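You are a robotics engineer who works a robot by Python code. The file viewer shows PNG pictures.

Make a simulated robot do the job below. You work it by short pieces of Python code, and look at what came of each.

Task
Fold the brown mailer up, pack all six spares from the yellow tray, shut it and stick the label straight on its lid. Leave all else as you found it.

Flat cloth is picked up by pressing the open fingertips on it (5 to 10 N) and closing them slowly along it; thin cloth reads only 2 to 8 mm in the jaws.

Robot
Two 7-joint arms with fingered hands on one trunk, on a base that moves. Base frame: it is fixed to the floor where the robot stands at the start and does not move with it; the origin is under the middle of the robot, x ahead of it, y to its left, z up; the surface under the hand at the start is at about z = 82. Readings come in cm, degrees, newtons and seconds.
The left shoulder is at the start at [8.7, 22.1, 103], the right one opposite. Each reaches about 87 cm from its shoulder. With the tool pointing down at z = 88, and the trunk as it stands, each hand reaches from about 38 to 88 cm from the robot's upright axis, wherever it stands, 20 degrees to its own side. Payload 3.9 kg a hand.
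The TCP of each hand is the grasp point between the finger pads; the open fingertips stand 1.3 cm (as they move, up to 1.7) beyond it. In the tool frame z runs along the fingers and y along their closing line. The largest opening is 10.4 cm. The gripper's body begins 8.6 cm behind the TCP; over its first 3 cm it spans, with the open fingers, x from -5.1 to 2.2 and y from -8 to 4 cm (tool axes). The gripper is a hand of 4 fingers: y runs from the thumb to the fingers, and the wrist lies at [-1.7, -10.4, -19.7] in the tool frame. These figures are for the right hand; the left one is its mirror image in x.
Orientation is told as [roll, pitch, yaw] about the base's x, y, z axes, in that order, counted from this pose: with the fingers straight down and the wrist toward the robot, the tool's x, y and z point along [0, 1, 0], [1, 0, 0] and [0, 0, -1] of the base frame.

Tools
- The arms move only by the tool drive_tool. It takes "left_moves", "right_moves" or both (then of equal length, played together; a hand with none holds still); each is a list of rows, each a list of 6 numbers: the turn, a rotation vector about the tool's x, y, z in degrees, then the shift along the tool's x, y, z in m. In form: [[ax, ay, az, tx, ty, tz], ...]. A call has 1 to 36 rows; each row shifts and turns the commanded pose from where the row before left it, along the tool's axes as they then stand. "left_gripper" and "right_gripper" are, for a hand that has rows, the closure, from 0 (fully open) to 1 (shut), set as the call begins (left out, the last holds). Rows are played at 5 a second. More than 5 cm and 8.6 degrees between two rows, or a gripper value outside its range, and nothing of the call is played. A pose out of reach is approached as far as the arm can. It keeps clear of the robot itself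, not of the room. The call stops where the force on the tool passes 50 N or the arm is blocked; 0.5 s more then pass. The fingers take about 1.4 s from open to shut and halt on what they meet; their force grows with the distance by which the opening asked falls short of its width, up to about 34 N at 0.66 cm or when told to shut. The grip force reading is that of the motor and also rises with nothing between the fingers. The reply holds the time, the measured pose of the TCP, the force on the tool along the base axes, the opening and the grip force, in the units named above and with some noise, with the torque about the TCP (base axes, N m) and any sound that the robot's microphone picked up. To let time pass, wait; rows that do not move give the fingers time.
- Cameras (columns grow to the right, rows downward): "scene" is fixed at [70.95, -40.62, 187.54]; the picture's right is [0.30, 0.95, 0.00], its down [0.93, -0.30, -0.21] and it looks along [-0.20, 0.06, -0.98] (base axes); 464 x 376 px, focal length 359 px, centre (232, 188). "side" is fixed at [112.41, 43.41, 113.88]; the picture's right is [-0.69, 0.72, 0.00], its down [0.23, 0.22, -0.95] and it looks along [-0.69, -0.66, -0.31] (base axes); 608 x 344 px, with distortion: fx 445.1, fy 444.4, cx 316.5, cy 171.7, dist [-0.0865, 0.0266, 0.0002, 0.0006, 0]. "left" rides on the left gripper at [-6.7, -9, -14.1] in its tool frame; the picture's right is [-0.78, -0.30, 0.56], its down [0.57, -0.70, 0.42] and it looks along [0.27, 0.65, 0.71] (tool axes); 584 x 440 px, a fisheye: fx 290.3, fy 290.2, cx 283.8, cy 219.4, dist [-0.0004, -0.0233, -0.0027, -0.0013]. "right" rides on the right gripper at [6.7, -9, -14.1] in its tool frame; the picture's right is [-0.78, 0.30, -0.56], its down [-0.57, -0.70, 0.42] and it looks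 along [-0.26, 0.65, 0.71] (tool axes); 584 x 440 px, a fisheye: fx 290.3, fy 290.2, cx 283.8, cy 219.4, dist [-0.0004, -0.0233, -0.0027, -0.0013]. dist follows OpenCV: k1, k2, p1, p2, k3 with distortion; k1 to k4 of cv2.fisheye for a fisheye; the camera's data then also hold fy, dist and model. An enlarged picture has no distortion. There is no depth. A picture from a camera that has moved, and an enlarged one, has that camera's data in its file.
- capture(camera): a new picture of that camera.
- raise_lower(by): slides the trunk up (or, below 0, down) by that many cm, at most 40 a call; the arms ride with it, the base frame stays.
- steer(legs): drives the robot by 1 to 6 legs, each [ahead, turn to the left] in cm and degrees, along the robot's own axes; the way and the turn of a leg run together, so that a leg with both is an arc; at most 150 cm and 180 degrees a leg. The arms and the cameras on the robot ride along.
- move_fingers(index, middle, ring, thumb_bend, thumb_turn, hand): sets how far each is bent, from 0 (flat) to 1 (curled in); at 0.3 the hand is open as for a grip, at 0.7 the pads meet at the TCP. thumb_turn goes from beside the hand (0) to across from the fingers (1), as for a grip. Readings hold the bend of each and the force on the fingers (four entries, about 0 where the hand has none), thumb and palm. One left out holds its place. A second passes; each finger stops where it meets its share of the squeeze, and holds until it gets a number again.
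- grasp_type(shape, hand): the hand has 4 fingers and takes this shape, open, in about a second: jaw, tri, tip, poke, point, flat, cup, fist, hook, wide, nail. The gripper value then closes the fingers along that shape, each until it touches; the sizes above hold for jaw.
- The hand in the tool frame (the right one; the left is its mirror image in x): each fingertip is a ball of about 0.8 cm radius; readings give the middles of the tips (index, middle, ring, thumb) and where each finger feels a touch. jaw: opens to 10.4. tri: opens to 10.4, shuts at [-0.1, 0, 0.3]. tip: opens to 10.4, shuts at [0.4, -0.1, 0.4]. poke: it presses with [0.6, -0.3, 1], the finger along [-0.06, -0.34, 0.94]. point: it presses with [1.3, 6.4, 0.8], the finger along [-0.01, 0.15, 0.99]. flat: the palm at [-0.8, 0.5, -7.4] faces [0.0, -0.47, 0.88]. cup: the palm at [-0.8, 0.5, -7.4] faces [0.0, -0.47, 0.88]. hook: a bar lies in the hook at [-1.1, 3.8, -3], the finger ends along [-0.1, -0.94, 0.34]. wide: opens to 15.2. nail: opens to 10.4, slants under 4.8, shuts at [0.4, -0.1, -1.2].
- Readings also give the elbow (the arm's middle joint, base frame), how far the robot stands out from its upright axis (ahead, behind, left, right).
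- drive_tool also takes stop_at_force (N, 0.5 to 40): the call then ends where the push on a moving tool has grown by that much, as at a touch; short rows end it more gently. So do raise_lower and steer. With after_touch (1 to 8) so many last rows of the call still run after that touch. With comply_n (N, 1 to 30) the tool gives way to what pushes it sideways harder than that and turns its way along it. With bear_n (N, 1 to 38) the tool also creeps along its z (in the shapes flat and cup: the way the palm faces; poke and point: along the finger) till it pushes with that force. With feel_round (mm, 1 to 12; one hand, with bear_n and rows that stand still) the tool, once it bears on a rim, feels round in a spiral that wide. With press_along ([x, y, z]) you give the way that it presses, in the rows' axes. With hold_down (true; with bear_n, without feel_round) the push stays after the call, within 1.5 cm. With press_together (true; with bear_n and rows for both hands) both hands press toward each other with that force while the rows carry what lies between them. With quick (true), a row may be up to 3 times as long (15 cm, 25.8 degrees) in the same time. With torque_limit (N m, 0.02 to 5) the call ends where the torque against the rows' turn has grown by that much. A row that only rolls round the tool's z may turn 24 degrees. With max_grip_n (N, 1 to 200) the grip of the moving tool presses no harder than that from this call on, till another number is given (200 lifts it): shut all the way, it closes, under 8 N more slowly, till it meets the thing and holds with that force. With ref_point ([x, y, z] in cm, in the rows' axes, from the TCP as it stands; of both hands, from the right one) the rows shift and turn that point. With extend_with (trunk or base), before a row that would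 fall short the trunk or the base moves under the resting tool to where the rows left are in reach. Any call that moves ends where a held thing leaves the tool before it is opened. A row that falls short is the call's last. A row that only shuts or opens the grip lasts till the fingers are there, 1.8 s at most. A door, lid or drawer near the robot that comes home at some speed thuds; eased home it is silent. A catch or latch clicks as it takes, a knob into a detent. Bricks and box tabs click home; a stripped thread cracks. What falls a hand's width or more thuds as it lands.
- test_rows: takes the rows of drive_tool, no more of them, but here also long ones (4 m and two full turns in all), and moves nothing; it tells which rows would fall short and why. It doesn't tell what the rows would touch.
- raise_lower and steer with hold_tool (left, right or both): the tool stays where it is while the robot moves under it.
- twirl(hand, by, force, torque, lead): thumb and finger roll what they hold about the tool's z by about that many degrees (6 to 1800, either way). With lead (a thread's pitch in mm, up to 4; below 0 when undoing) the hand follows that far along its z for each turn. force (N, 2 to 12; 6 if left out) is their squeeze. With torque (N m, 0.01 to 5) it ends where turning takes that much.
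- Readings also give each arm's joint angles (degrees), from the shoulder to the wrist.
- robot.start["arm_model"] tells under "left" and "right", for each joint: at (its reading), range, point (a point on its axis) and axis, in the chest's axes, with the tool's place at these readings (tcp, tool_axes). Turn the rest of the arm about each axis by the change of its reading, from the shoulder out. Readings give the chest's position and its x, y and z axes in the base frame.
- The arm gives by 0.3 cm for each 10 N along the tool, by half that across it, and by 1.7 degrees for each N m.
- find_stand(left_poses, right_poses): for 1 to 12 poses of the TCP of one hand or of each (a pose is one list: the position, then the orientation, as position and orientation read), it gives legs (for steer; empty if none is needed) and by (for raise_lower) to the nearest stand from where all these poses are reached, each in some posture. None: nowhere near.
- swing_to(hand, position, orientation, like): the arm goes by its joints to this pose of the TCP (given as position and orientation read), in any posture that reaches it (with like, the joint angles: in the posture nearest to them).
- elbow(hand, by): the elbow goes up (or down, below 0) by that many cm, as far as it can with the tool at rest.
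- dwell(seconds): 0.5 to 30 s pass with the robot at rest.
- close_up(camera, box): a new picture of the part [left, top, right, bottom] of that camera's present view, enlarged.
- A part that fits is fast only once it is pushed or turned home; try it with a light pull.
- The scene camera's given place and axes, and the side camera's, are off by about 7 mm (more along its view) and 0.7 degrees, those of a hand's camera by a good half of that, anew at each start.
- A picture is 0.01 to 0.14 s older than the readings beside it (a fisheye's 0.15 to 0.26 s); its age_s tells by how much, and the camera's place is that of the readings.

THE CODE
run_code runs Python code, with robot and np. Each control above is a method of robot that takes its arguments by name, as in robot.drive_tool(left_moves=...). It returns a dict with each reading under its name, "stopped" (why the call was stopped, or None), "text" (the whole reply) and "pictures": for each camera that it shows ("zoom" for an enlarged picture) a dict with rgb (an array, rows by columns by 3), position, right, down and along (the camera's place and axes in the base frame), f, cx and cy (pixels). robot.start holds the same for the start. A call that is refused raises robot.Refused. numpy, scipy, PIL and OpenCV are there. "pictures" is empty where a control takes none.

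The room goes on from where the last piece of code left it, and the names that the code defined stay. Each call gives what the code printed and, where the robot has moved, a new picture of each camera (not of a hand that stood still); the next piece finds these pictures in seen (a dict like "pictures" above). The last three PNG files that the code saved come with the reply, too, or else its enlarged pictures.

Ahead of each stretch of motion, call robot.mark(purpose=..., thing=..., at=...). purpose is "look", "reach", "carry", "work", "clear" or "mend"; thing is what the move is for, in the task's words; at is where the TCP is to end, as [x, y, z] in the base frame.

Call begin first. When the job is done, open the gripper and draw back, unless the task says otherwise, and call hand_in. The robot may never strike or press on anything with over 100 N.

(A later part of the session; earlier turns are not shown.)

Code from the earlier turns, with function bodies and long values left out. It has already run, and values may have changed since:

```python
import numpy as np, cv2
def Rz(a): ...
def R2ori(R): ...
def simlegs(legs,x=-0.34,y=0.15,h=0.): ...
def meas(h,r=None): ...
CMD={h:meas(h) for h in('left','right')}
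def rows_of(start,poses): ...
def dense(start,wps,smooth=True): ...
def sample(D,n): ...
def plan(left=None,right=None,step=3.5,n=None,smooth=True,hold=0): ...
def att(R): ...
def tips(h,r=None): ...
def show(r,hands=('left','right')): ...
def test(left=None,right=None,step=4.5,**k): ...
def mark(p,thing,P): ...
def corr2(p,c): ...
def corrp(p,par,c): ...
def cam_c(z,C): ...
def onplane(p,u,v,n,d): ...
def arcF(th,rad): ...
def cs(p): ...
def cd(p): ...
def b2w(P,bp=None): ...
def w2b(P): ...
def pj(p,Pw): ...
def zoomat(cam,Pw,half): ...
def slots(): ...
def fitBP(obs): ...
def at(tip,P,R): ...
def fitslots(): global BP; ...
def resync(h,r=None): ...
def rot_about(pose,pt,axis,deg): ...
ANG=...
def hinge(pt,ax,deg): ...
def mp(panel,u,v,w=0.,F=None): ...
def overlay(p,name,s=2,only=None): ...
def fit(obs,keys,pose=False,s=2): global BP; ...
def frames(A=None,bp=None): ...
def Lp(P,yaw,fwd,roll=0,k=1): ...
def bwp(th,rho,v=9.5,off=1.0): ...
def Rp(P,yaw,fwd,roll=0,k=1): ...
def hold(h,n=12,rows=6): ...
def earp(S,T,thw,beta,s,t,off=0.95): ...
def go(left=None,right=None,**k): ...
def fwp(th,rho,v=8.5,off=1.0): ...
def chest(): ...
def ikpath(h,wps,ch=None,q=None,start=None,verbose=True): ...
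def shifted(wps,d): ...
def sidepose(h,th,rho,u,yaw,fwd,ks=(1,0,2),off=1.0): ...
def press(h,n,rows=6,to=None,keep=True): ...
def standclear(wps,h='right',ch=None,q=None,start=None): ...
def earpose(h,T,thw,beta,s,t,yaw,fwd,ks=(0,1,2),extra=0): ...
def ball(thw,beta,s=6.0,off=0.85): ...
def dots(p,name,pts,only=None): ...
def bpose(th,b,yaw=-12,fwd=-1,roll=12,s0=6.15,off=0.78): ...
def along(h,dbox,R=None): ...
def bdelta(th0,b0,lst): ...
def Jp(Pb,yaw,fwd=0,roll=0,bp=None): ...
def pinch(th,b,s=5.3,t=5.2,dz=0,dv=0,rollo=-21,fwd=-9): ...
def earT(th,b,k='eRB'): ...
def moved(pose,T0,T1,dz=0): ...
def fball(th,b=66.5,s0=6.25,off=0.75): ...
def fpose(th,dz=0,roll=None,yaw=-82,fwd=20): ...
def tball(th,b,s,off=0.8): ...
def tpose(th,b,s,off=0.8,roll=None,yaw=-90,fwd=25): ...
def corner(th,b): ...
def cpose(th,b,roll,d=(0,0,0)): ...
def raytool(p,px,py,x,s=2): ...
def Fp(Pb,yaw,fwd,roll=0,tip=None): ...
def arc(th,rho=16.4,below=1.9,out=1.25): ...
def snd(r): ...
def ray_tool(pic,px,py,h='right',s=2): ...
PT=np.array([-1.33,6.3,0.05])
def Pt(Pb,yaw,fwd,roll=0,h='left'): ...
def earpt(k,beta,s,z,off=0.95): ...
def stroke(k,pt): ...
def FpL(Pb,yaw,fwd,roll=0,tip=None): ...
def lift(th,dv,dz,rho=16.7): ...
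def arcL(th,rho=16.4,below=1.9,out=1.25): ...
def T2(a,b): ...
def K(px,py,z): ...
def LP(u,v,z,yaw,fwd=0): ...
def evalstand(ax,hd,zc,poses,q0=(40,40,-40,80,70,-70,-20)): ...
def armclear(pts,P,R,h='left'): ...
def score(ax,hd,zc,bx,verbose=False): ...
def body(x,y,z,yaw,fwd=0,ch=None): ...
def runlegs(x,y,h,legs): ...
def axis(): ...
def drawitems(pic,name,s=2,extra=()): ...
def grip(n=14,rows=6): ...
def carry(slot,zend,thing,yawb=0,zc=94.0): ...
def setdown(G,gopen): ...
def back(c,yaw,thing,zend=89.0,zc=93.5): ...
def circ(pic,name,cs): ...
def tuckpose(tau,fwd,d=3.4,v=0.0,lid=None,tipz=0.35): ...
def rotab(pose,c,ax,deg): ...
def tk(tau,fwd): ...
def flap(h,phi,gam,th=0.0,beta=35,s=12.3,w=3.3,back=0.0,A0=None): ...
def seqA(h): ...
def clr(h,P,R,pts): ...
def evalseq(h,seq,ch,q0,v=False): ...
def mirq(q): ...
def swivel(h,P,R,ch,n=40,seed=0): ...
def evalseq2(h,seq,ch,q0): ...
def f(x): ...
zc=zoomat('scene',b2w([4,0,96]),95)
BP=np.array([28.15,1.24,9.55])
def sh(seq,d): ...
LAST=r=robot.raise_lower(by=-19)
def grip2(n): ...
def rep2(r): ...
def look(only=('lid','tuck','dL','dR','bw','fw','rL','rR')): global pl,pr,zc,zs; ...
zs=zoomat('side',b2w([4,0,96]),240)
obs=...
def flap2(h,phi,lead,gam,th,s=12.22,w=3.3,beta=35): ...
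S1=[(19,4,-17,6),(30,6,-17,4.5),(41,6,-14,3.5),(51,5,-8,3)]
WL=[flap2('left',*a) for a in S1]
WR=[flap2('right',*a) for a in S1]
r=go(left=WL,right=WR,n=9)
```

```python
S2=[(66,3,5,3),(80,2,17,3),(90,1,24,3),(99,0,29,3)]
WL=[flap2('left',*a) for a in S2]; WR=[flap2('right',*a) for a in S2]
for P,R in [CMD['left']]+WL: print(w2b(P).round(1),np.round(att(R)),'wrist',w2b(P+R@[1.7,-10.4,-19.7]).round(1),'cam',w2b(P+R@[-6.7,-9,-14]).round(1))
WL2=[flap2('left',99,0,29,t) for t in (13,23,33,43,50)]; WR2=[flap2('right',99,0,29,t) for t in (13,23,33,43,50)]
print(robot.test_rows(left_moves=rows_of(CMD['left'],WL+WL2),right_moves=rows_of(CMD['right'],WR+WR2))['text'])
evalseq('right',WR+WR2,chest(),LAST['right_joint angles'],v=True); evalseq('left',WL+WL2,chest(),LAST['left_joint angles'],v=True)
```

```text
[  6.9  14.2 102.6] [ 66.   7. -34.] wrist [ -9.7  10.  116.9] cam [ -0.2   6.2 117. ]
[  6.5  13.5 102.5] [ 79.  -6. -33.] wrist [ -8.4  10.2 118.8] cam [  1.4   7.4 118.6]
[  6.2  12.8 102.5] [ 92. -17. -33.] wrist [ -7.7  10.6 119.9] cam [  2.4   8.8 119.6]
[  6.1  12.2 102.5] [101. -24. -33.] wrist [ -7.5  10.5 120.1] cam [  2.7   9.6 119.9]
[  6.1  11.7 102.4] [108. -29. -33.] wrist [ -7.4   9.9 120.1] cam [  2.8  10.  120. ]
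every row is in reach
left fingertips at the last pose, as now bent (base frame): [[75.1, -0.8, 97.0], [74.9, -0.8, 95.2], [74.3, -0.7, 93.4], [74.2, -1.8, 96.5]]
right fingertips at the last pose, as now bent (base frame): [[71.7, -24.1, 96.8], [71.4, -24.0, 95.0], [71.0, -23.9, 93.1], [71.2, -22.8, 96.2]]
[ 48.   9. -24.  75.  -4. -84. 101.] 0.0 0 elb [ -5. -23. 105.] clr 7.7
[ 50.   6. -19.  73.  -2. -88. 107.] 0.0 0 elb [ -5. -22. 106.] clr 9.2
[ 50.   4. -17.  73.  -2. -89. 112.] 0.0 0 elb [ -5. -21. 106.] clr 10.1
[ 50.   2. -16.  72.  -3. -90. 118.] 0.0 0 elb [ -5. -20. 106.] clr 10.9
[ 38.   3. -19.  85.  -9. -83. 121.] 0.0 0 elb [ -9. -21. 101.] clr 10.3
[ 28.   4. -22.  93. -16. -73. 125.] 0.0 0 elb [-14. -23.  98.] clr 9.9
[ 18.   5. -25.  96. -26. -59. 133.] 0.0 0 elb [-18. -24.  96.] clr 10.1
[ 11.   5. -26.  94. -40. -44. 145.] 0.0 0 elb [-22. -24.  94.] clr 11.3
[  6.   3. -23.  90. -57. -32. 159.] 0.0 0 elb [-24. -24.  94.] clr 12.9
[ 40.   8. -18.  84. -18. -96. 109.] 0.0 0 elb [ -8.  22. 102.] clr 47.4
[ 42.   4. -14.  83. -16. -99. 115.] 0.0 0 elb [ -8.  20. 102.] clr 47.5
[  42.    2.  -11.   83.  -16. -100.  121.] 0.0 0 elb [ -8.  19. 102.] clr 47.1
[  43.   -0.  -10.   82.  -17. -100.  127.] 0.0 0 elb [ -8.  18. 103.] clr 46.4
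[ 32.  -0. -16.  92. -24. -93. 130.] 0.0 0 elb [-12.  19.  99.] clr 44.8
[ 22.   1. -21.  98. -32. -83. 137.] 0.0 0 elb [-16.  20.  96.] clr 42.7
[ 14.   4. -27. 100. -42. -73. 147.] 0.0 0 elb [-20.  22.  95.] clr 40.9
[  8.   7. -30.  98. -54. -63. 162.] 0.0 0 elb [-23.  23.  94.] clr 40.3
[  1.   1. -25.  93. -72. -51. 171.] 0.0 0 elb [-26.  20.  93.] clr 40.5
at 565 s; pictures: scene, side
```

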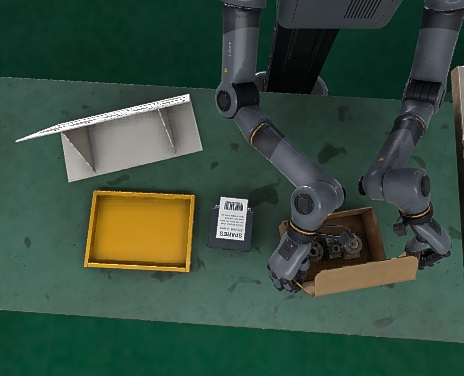

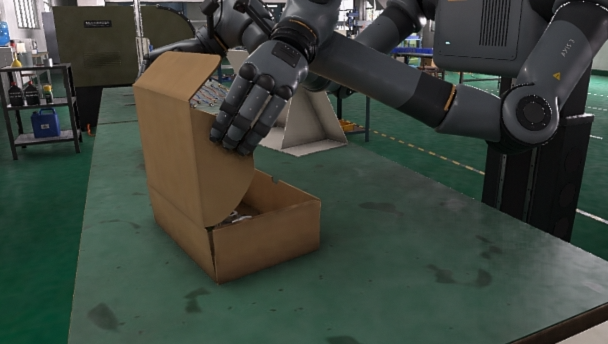

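```python
r=go(left=WL,right=WR,n=8); rep2(r); snd(r)
ANG.update(dL=97,dR=97,lid=3); look()
```

```text
t 567.2 stopped None {}
left [ 33.86  14.35 102.54] [107.3 -26.3 -33.5] cmd-meas [ 0.39 -0.18 -0.1 ] F [-2.3  4.7  0. ] open 0.0 ff [13.6, 17.3, 11.7, 0.0, 33.4, 0.0] elb [ -6.  23. 104.] q [  44.   12.  -23.   84.   -2. -104.  136.]
right [ 37.96  -9.26 102.43] [-88.  -25.9  33.3] cmd-meas [0.17 0.36 0.01] F [ 0.2 -7.2  2.6] open 0.34 ff [13.5, 20.1, 7.3, 0.0, 31.8, 0.0] elb [ -4. -24. 107.] q [ 52.  13. -29.  75.   9. -92. 127.]
  > left_touch: [[-0.72, -0.09, 0.61], [1.54, 0.33, 1.2], [3.25, 0.28, 0.54], [0.07, -1.37, -1.66]]
  > right_touch: [[0.66, -0.13, 0.5], [-1.58, 0.32, 0.99], [-3.14, 0.27, 0.45], [0.0, -1.29, -1.85]]
  > left joints allow a turn about the tool's z of: [360.0, -80.0]
  > right joints allow a turn about the tool's z of: [70.0, -190.0]
t 567.2 stopped None {}
left [ 33.86  14.35 102.54] [107.3 -26.3 -33.5] cmd-meas [ 0.39 -0.18 -0.1 ] F [-2.3  4.7  0. ] open 0.0 ff [13.6, 17.3, 11.7, 0.0, 33.4, 0.0] elb [ -6.  23. 104.] q [  44.   12.  -23.   84.   -2. -104.  136.]
right [ 37.96  -9.26 102.43] [-88.  -25.9  33.3] cmd-meas [0.17 0.36 0.01] F [ 0.2 -7.2  2.6] open 0.34 ff [13.5, 20.1, 7.3, 0.0, 31.8, 0.0] elb [ -4. -24. 107.] q [ 52.  13. -29.  75.   9. -92. 127.]
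  > left_touch: [[-0.72, -0.09, 0.61], [1.54, 0.33, 1.2], [3.25, 0.28, 0.54], [0.07, -1.37, -1.66]]
  > right_touch: [[0.66, -0.13, 0.5], [-1.58, 0.32, 0.99], [-3.14, 0.27, 0.45], [0.0, -1.29, -1.85]]
  > left joints allow a turn about the tool's z of: [360.0, -80.0]
  > right joints allow a turn about the tool's z of: [70.0, -190.0]
left box pos [  5.78  11.94 102.54] F [-1.5  5.   0. ] T [1.15 0.19 0.05] tips [[-0.67, 0.22, 0.38], [1.09, 0.67, 0.36], [2.99, 0.66, 0.0], [0.04, -1.2, 0.23]]
right box pos [  5.91 -12.02 102.43] F [-1.  -7.1  2.6] T [-1.03  0.16 -0.13] tips [[0.63, 0.29, 0.36], [-1.14, 0.72, 0.12], [-3.01, 0.6, 0.03], [-0.06, -1.05, 0.18]]
[]
at 567 s; pictures: scene, right, left, side, l.png, r.png, b.png
```

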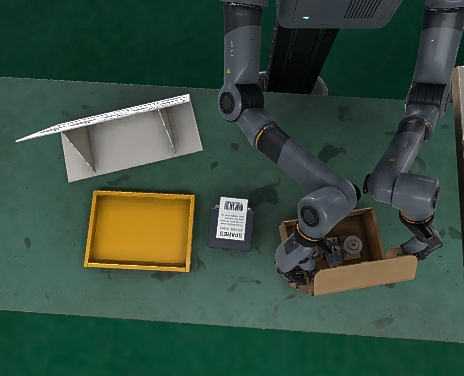

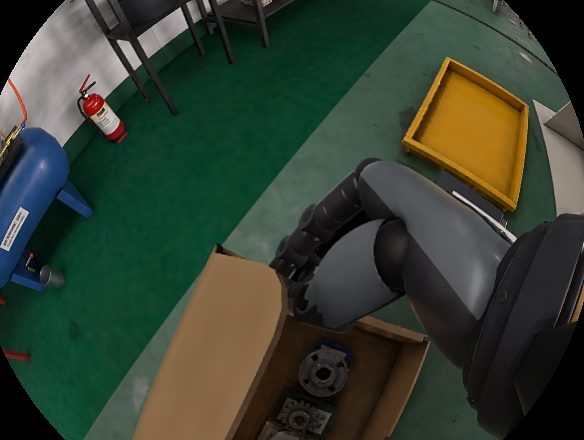

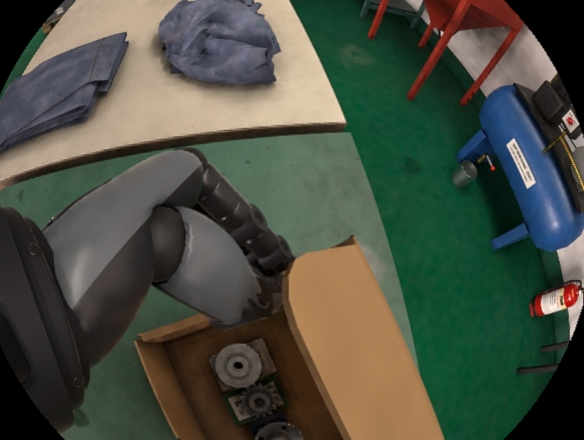

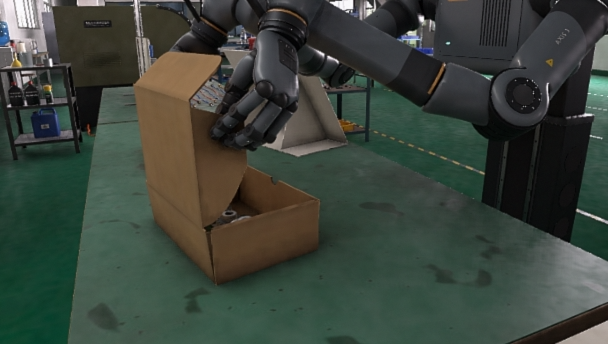

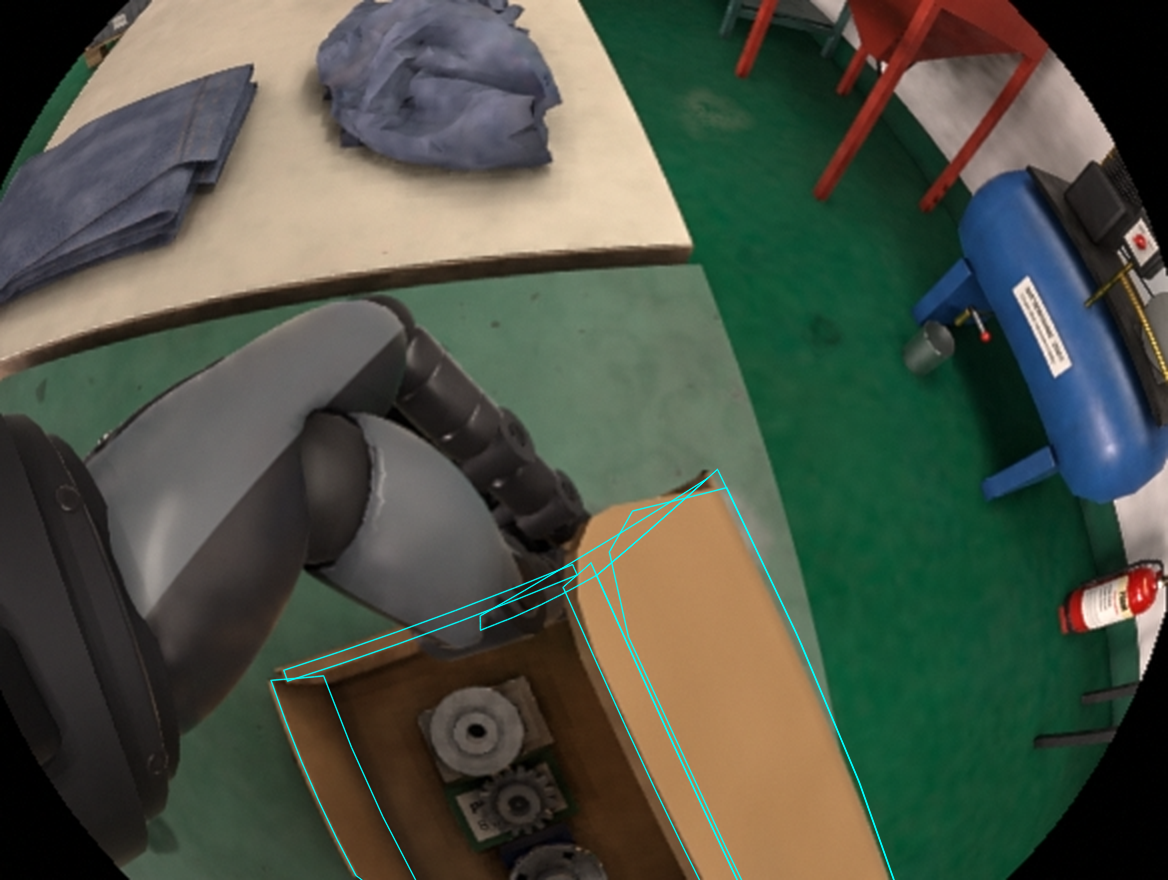

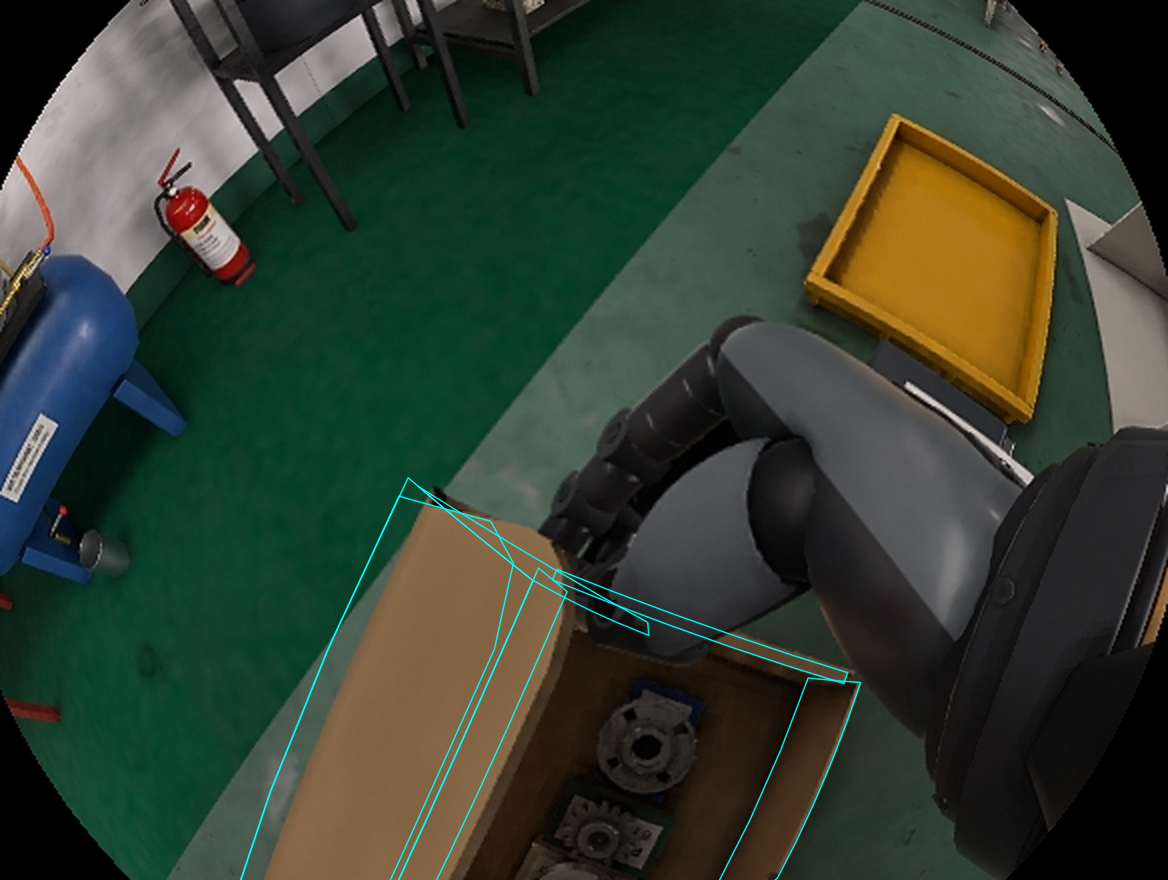

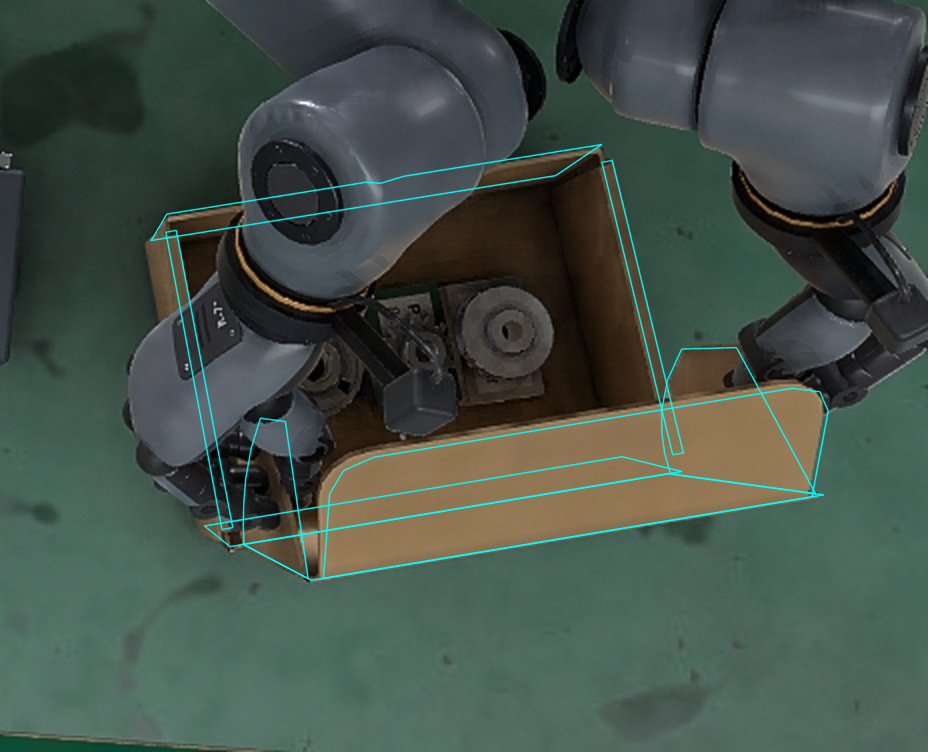

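```python
mark('work','lid of the mailer',flap2('left',102,-3,29,50)[0])
WL=[flap2('left',102,-3,29,t) for t in (4,9)]; WR=[flap2('right',102,-3,29,t) for t in (4,9)]
r=go(left=WL,right=WR,n=4,lg=1.0,rg=1.0,max_grip_n=15); rep2(r); snd(r)
ANG.update(dL=96,dR=96,lid=9)
zc=zoomat('scene',b2w([4,0,96]),70); overlay(zc,'b.png',only=['lid','dL','dR','rL','rR'])
zs=zoomat('side',b2w([4,8,94]),130); overlay(zs,'a.png',only=['lid','tuck','dL','bw','fw','oL'])
```

```text
t 568.6 stopped None {}
left [ 32.85  13.96 102.05] [108.7 -28.3 -39. ] cmd-meas [ 0.2  -0.17  0.01] F [-0.9  5.   0.2] open 0.06 ff [9.6, 10.9, 4.5, 0.0, 18.0, 0.1] elb [ -8.  24. 101.] q [  39.   12.  -25.   90.   -7. -101.  140.]
right [ 36.75  -9.44 102.23] [-89.6 -28.2  39.2] cmd-meas [ 0.13  0.5  -0.17] F [ 1.6 -4.4  4.8] open 0.44 ff [7.4, 15.5, 2.5, 0.0, 18.2, 0.0] elb [ -6. -25. 104.] q [ 46.  14. -29.  83.   5. -88. 129.]
  > left_touch: [[-0.71, 0.02, 0.58], [1.5, 0.39, 1.13], [3.13, 0.03, 0.4], [-0.01, -1.39, -1.56]]
  > right_touch: [[0.7, 0.05, 0.45], [-1.69, 0.4, 1.01], [-3.17, 0.14, 0.24], [0.07, -1.28, -1.69]]
  > left joints allow a turn about the tool's z of: [360.0, -70.0]
  > right joints allow a turn about the tool's z of: [90.0, -360.0]
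t 568.6 stopped None {}
left [ 32.85  13.96 102.05] [108.7 -28.3 -39. ] cmd-meas [ 0.2  -0.17  0.01] F [-0.9  5.   0.2] open 0.06 ff [9.6, 10.9, 4.5, 0.0, 18.0, 0.1] elb [ -8.  24. 101.] q [  39.   12.  -25.   90.   -7. -101.  140.]
right [ 36.75  -9.44 102.23] [-89.6 -28.2  39.2] cmd-meas [ 0.13  0.5  -0.17] F [ 1.6 -4.4  4.8] open 0.44 ff [7.4, 15.5, 2.5, 0.0, 18.2, 0.0] elb [ -6. -25. 104.] q [ 46.  14. -29.  83.   5. -88. 129.]
  > left_touch: [[-0.71, 0.02, 0.58], [1.5, 0.39, 1.13], [3.13, 0.03, 0.4], [-0.01, -1.39, -1.56]]
  > right_touch: [[0.7, 0.05, 0.45], [-1.69, 0.4, 1.01], [-3.17, 0.14, 0.24], [0.07, -1.28, -1.69]]
  > left joints allow a turn about the tool's z of: [360.0, -70.0]
  > right joints allow a turn about the tool's z of: [90.0, -360.0]
left box pos [  4.73  11.73 102.05] F [-0.1  5.   0.2] T [0.6  0.03 0.09] tips [[-0.67, 0.41, 0.31], [1.13, 0.68, 0.5], [2.95, 0.49, -0.03], [-0.12, -1.21, 0.22]]
right box pos [  4.68 -12.   102.23] F [ 0.8 -4.6  4.8] T [-0.63  0.13 -0.17] tips [[0.69, 0.35, 0.26], [-1.14, 0.72, 0.12], [-3.04, 0.53, -0.02], [-0.04, -1.25, 0.27]]
[]
at 569 s; pictures: scene, right, left, side, b.png, a.png
```

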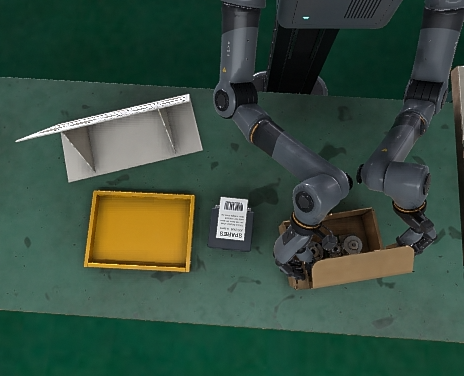

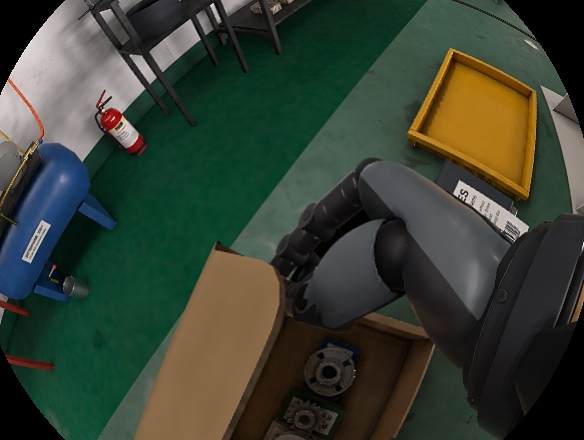

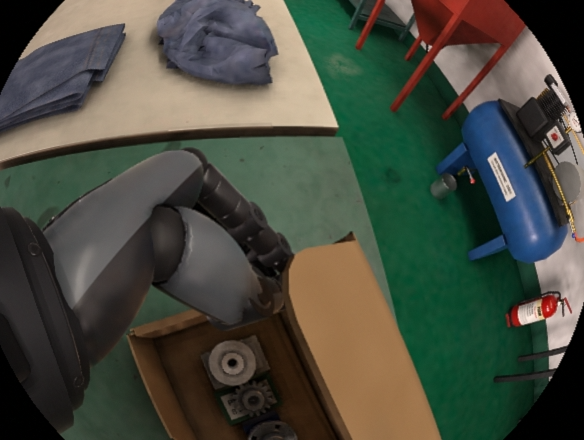

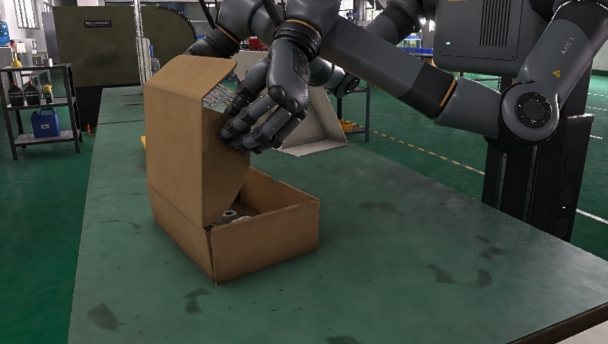

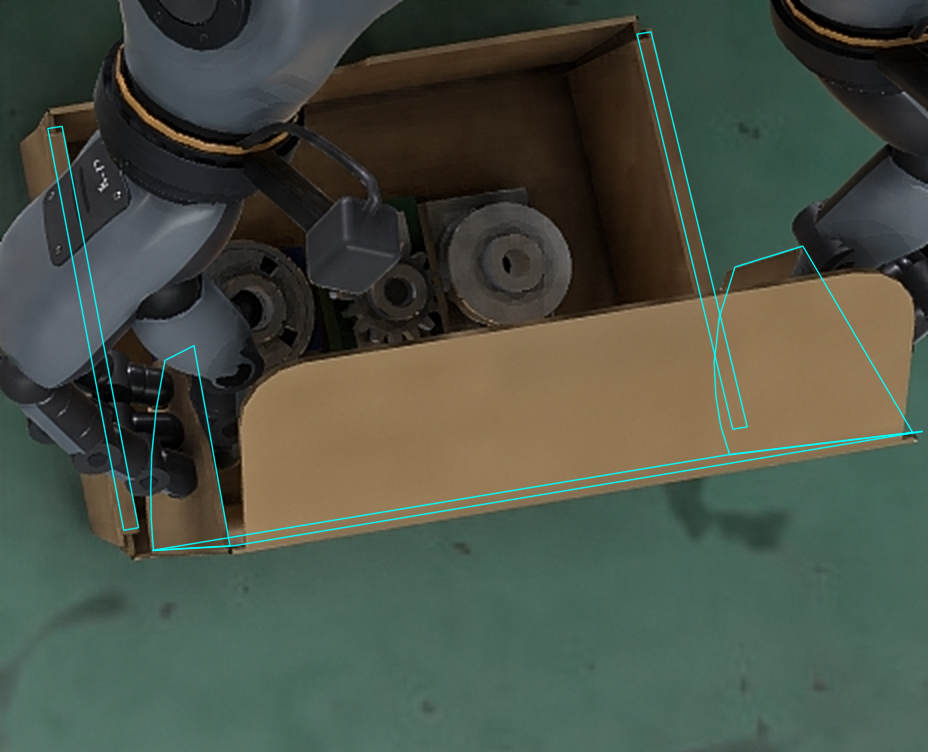

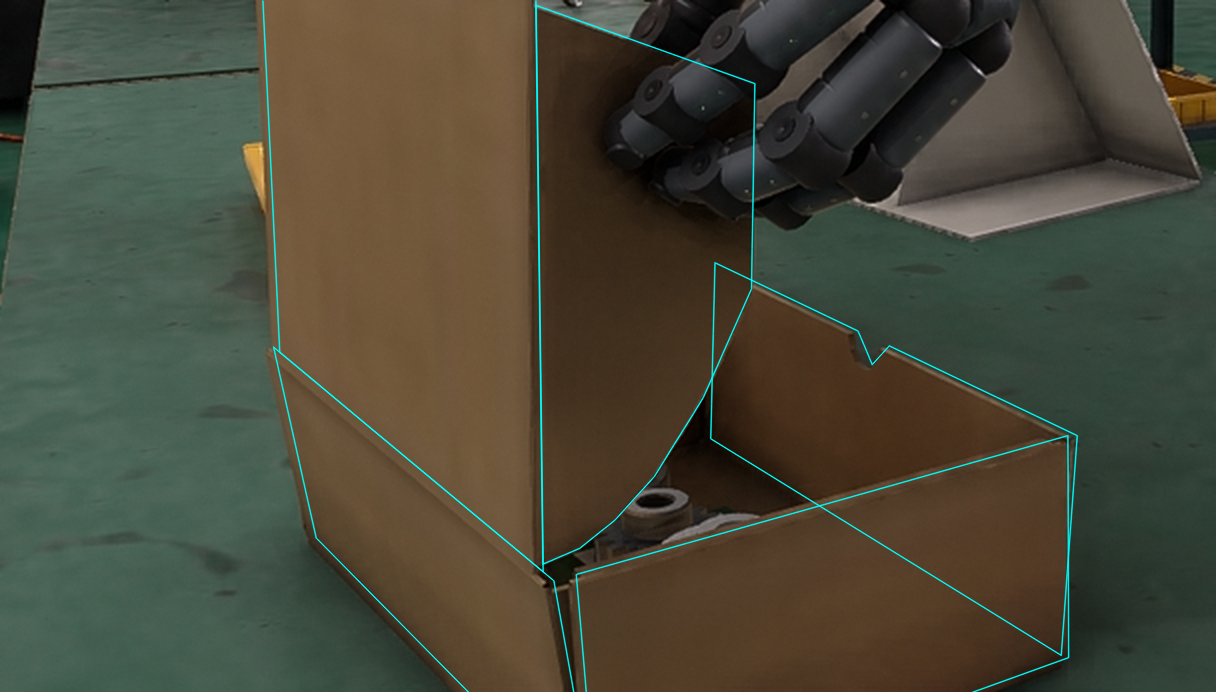

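```python
BP=BP+np.r_[(Rz(BP[2])@[0.15,0,0])[:2],0]
WL=[flap2('left',102,-3,29,t) for t in (17,25,33)]; WR=[flap2('right',102,-3,29,t) for t in (17,25,33)]
r=go(left=WL,right=WR,n=7); rep2(r); snd(r)
ANG.update(dL=96,dR=96,lid=33)
zc=zoomat('scene',b2w([0,0,94]),85); overlay(zc,'b.png',only=['lid','dL','dR','rL','rR','tuck'])
zs=zoomat('side',b2w([0,8,94]),150); overlay(zs,'a.png',only=['lid','tuck','dL','bw','fw','oL'])
```

```text
t 570.5 stopped None {}
left [28.6  13.19 99.45] [115.3 -36.7 -62.6] cmd-meas [ 0.14 -0.12 -0.15] F [-0.8  4.4  0. ] open 0.12 ff [6.8, 11.7, 4.9, 0.0, 19.1, 0.0] elb [-17.  27.  97.] q [ 20.  17. -36. 101. -32. -81. 158.]
right [ 32.46 -10.15  99.47] [-95.6 -36.2  62.7] cmd-meas [ 0.12  0.49 -0.17] F [-2.  -4.9  4.8] open 0.34 ff [7.1, 13.3, 2.2, 0.0, 18.3, 0.0] elb [-16. -30.  98.] q [ 24.  19. -35.  98. -20. -64. 146.]
  > left_touch: [[-0.69, -0.04, 0.59], [1.53, 0.48, 1.12], [3.18, 0.14, 0.5], [0.02, -1.42, -1.58]]
  > right_touch: [[0.72, -0.05, 0.57], [-1.48, 0.44, 1.02], [-3.16, 0.15, 0.21], [0.11, -1.24, -1.57]]
  > left joints allow a turn about the tool's z of: [260.0, -60.0]
  > right joints allow a turn about the tool's z of: [100.0, -70.0]
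t 570.5 stopped None {}
left [28.6  13.19 99.45] [115.3 -36.7 -62.6] cmd-meas [ 0.14 -0.12 -0.15] F [-0.8  4.4  0. ] open 0.12 ff [6.8, 11.7, 4.9, 0.0, 19.1, 0.0] elb [-17.  27.  97.] q [ 20.  17. -36. 101. -32. -81. 158.]
right [ 32.46 -10.15  99.47] [-95.6 -36.2  62.7] cmd-meas [ 0.12  0.49 -0.17] F [-2.  -4.9  4.8] open 0.34 ff [7.1, 13.3, 2.2, 0.0, 18.3, 0.0] elb [-16. -30.  98.] q [ 24.  19. -35.  98. -20. -64. 146.]
  > left_touch: [[-0.69, -0.04, 0.59], [1.53, 0.48, 1.12], [3.18, 0.14, 0.5], [0.02, -1.42, -1.58]]
  > right_touch: [[0.72, -0.05, 0.57], [-1.48, 0.44, 1.02], [-3.16, 0.15, 0.21], [0.11, -1.24, -1.57]]
  > left joints allow a turn about the tool's z of: [260.0, -60.0]
  > right joints allow a turn about the tool's z of: [100.0, -70.0]
left box pos [ 0.26 11.67 99.45] F [-0.1  4.4  0. ] T [0.44 0.15 0.36] tips [[-0.67, 0.41, 0.31], [1.13, 0.68, 0.5], [2.95, 0.49, -0.03], [-0.12, -1.21, 0.22]]
right box pos [  0.18 -11.99  99.47] F [-2.8 -4.5  4.8] T [-0.42  0.15 -0.27] tips [[0.69, 0.48, 0.38], [-1.14, 0.72, 0.12], [-3.07, 0.64, 0.01], [0.11, -1.19, 0.28]]
[]
at 570 s; pictures: scene, right, left, side, b.png, a.png
```

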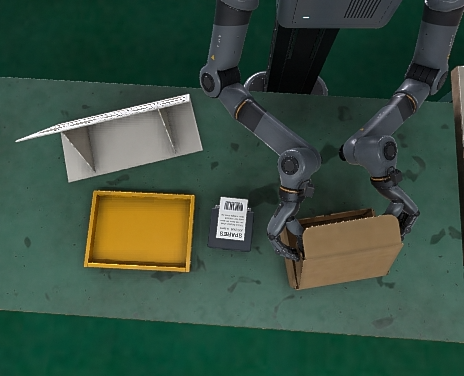

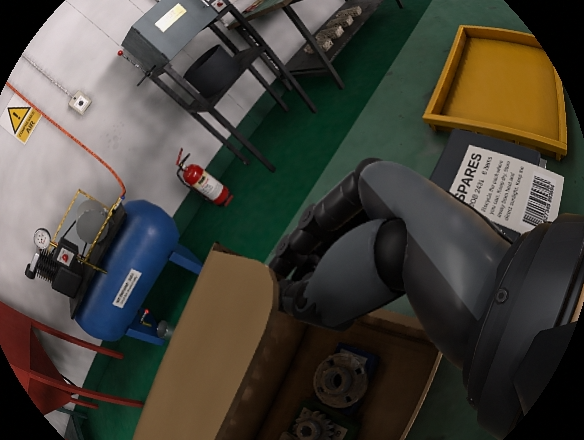

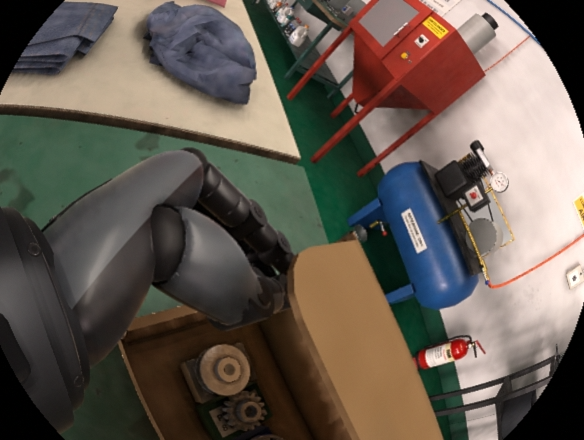

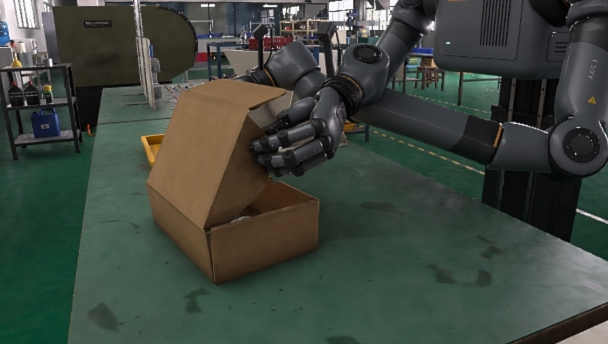

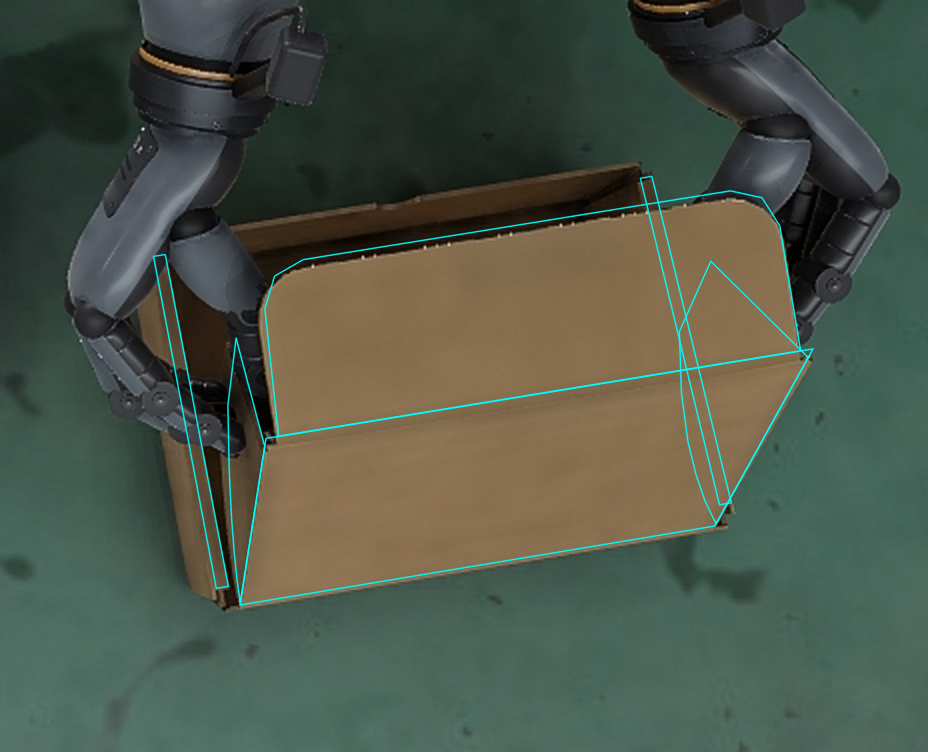

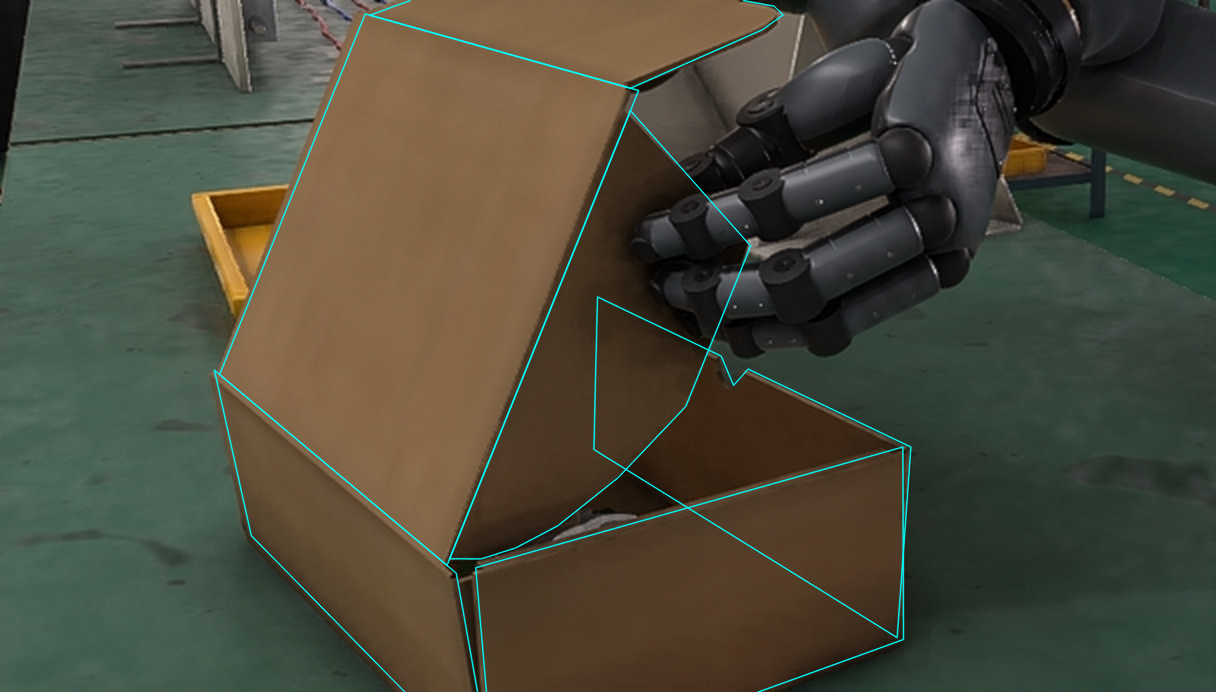

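```python
WL=[flap2('left',102,-3,29,t) for t in (40,47,53)]; WR=[flap2('right',102,-3,29,t) for t in (40,47,53)]
evalseq('right',WR,chest(),LAST['right_joint angles'],v=True); evalseq('left',WL,chest(),LAST['left_joint angles'],v=True)
r=go(left=WL,right=WR,n=6); rep2(r); snd(r)
ANG.update(dL=96,dR=96,lid=53)
zc=zoomat('scene',b2w([0,0,94]),85); overlay(zc,'b.png',only=['lid','dL','dR','rL','rR','tuck'])
zs=zoomat('side',b2w([0,8,94]),150); overlay(zs,'a.png',only=['lid','tuck','dL','bw','fw','oL'])
```

```text
[ 19.  19. -36.  96. -30. -54. 154.] 0.0 0 elb [-18. -30.  96.] clr 4.6
[ 14.  18. -36.  93. -44. -45. 166.] 0.0 0 elb [-20. -30.  96.] clr 5.8
[  5.   1. -21.  87. -68. -27. 168.] 0.0 0 elb [-25. -23.  93.] clr 13.9
[ 16.  20. -39. 100. -40. -74. 167.] 0.0 0 elb [-19.  29.  96.] clr 40.3
[  9.  14. -35.  96. -56. -64. 172.] 0.0 0 elb [-22.  26.  94.] clr 40.2
[ -4. -11. -16.  90. -85. -39. 172.] 1.2 3 elb [-29.  15.  94.] clr 40.8
t 572.2 stopped None {}
left [26.11 12.72 95.93] [143.4 -66.3 -79.2] cmd-meas [ 0.03 -0.1  -0.18] F [-0.7  4.5  0. ] open 0.01 ff [7.8, 8.4, 4.5, 0.0, 17.1, 0.0] elb [-28.  17.  94.] q [ -2.  -8. -20.  91. -82. -44. 172.]
right [ 30.02 -10.53  95.73] [-129.   -70.9   80.6] cmd-meas [-0.04  0.43  0.02] F [-0.6 -5.6  6.9] open 0.4 ff [8.0, 12.5, 2.2, 0.0, 17.6, 0.1] elb [-24. -25.  94.] q [  7.   7. -25.  87. -66. -32. 172.]
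  > left_touch: [[-0.73, -0.02, 0.65], [1.38, 0.35, 1.12], [3.21, 0.24, 0.57], [0.11, -1.21, -1.48]]
  > right_touch: [[0.69, 0.02, 0.6], [-1.55, 0.46, 0.95], [-3.05, 0.23, 0.29], [0.01, -1.31, -1.57]]
  > left joints allow a turn about the tool's z of: [0.0, 0.0]
  > right joints allow a turn about the tool's z of: [120.0, 0.0]
t 572.2 stopped None {}
left [26.11 12.72 95.93] [143.4 -66.3 -79.2] cmd-meas [ 0.03 -0.1  -0.18] F [-0.7  4.5  0. ] open 0.01 ff [7.8, 8.4, 4.5, 0.0, 17.1, 0.0] elb [-28.  17.  94.] q [ -2.  -8. -20.  91. -82. -44. 172.]
right [ 30.02 -10.53  95.73] [-129.   -70.9   80.6] cmd-meas [-0.04  0.43  0.02] F [-0.6 -5.6  6.9] open 0.4 ff [8.0, 12.5, 2.2, 0.0, 17.6, 0.1] elb [-24. -25.  94.] q [  7.   7. -25.  87. -66. -32. 172.]
  > left_touch: [[-0.73, -0.02, 0.65], [1.38, 0.35, 1.12], [3.21, 0.24, 0.57], [0.11, -1.21, -1.48]]
  > right_touch: [[0.69, 0.02, 0.6], [-1.55, 0.46, 0.95], [-3.05, 0.23, 0.29], [0.01, -1.31, -1.57]]
  > left joints allow a turn about the tool's z of: [0.0, 0.0]
  > right joints allow a turn about the tool's z of: [120.0, 0.0]
left box pos [-2.27 11.63 95.93] F [0.  4.6 0. ] T [0.23 0.03 0.38] tips [[-0.77, 0.37, 0.61], [1.13, 0.68, 0.5], [2.98, 0.65, 0.0], [0.05, -1.17, 0.32]]
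right box pos [ -2.28 -11.96  95.73] F [-1.5 -5.4  6.9] T [-0.27  0.12 -0.41] tips [[0.69, 0.48, 0.38], [-1.14, 0.72, 0.12], [-3.07, 0.64, 0.01], [-0.05, -1.13, 0.2]]
[]
at 572 s; pictures: scene, right, left, side, b.png, a.png
```

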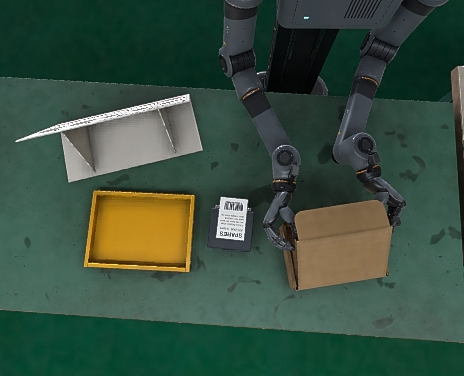

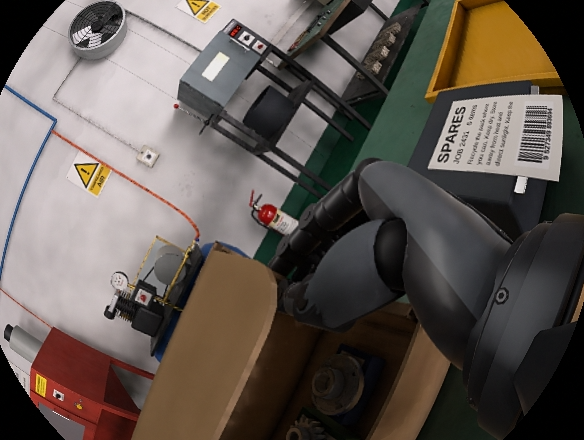

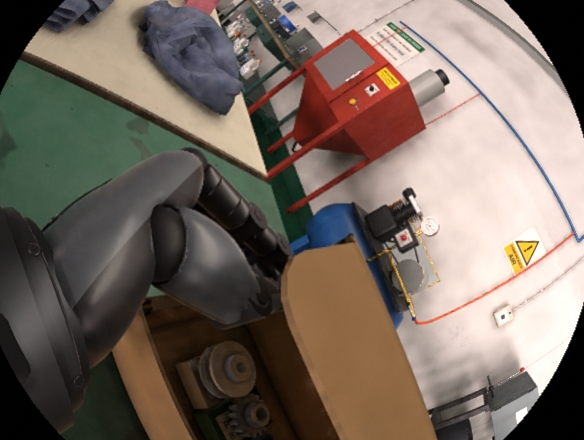

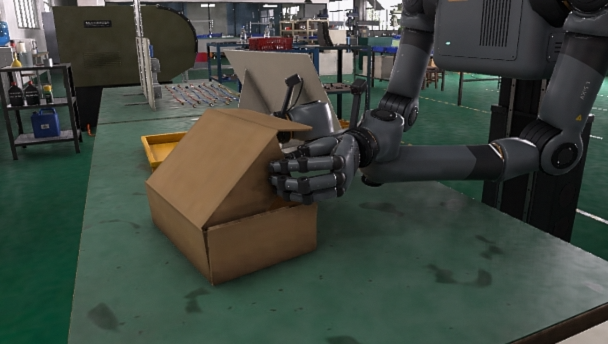

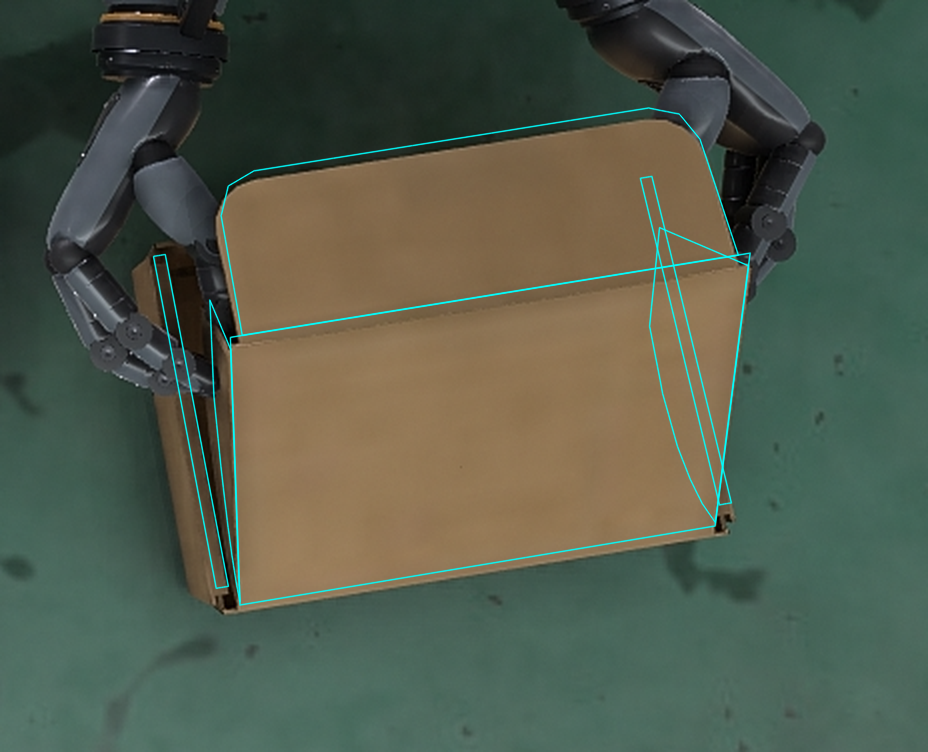

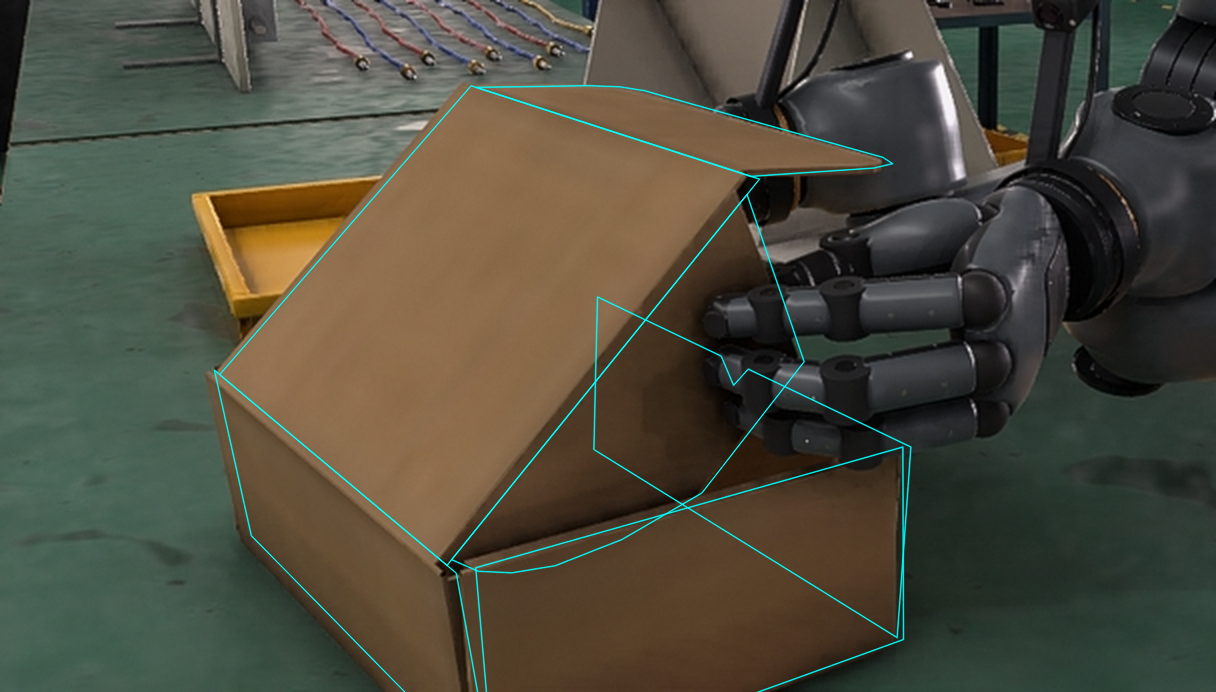

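```python
mark('clear','dust flaps of the mailer lid',b2w([-8,18,97]))
r=go(left=[meas('left')],right=[(CMD['right'][0]+Rz(BP[2])@np.array([0,-0.3,0.15]),CMD['right'][1])],n=2,lg=0.72,rg=0.72,check=False); rep2(r); snd(r)
ANG.update(dL=89,dR=89,lid=52)
zc=zoomat('scene',b2w([0,0,94]),85); overlay(zc,'b.png',only=['lid','dL','dR','rL','rR','tuck'])
zs=zoomat('side',b2w([0,8,94]),150); overlay(zs,'a.png',only=['lid','tuck','dL','bw','fw','oL']); print(PT)
```

```text
t 573.2 stopped None {}
left [26.06 12.48 96.33] [140.  -62.9 -78.3] cmd-meas [ 0.06  0.24 -0.4 ] F [-0.1  1.3  0.2] open 0.89 ff [0.0, 0.0, 0.9, 0.0, 0.0, 0.1] elb [-28.  17.  94.] q [ -1.  -7. -21.  92. -78. -46. 170.]
right [ 30.06 -10.43  95.77] [-129.8  -72.7   80.4] cmd-meas [-0.03  0.03  0.13] F [-0.1 -0.  -0.3] open 1.38 ff [0.0, 0.1, 0.4, 0.1, 0.1, 0.0] elb [-24. -25.  94.] q [  7.   7. -25.  87. -65. -31. 172.]
  > left_touch: [-, -, [3.16, 0.73, 0.25], -]
  > right_touch: [-, -, [-3.13, 0.92, 0.45], -]
  > left joints allow a turn about the tool's z of: [10.0, 0.0]
  > right joints allow a turn about the tool's z of: [120.0, 0.0]
t 573.2 stopped None {}
left [26.06 12.48 96.33] [140.  -62.9 -78.3] cmd-meas [0. 0. 0.] F [-0.1  1.3  0.2] open 0.89 ff [0.0, 0.0, 0.9, 0.0, 0.0, 0.1] elb [-28.  17.  94.] q [ -1.  -7. -21.  92. -78. -46. 170.]
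right [ 30.06 -10.43  95.77] [-129.8  -72.7   80.4] cmd-meas [-0.03  0.03  0.13] F [-0.1 -0.  -0.3] open 1.38 ff [0.0, 0.1, 0.4, 0.1, 0.1, 0.0] elb [-24. -25.  94.] q [  7.   7. -25.  87. -65. -31. 172.]
  > left_touch: [-, -, [3.16, 0.73, 0.25], -]
  > right_touch: [-, -, [-3.13, 0.92, 0.45], -]
  > left joints allow a turn about the tool's z of: [10.0, 0.0]
  > right joints allow a turn about the tool's z of: [120.0, 0.0]
left box pos [-2.37 11.4  96.33] F [0.1 1.3 0.2] T [0.01 0.01 0.  ] tips [[-0.72, 1.27, 0.48], [1.11, 1.35, 0.5], [3.12, 1.32, -0.09], [0.17, -1.76, 0.26]]
right box pos [ -2.23 -11.86  95.77] F [-0.1 -0.  -0.3] T [-0.05  0.05  0.01] tips [[0.84, 1.2, 0.36], [-1.14, 1.46, 0.35], [-3.06, 1.4, -0.02], [-0.01, -1.61, 0.33]]
[]
[-1.33  6.3   0.05]
at 573 s; pictures: scene, right, left, side, b.png, a.png
```

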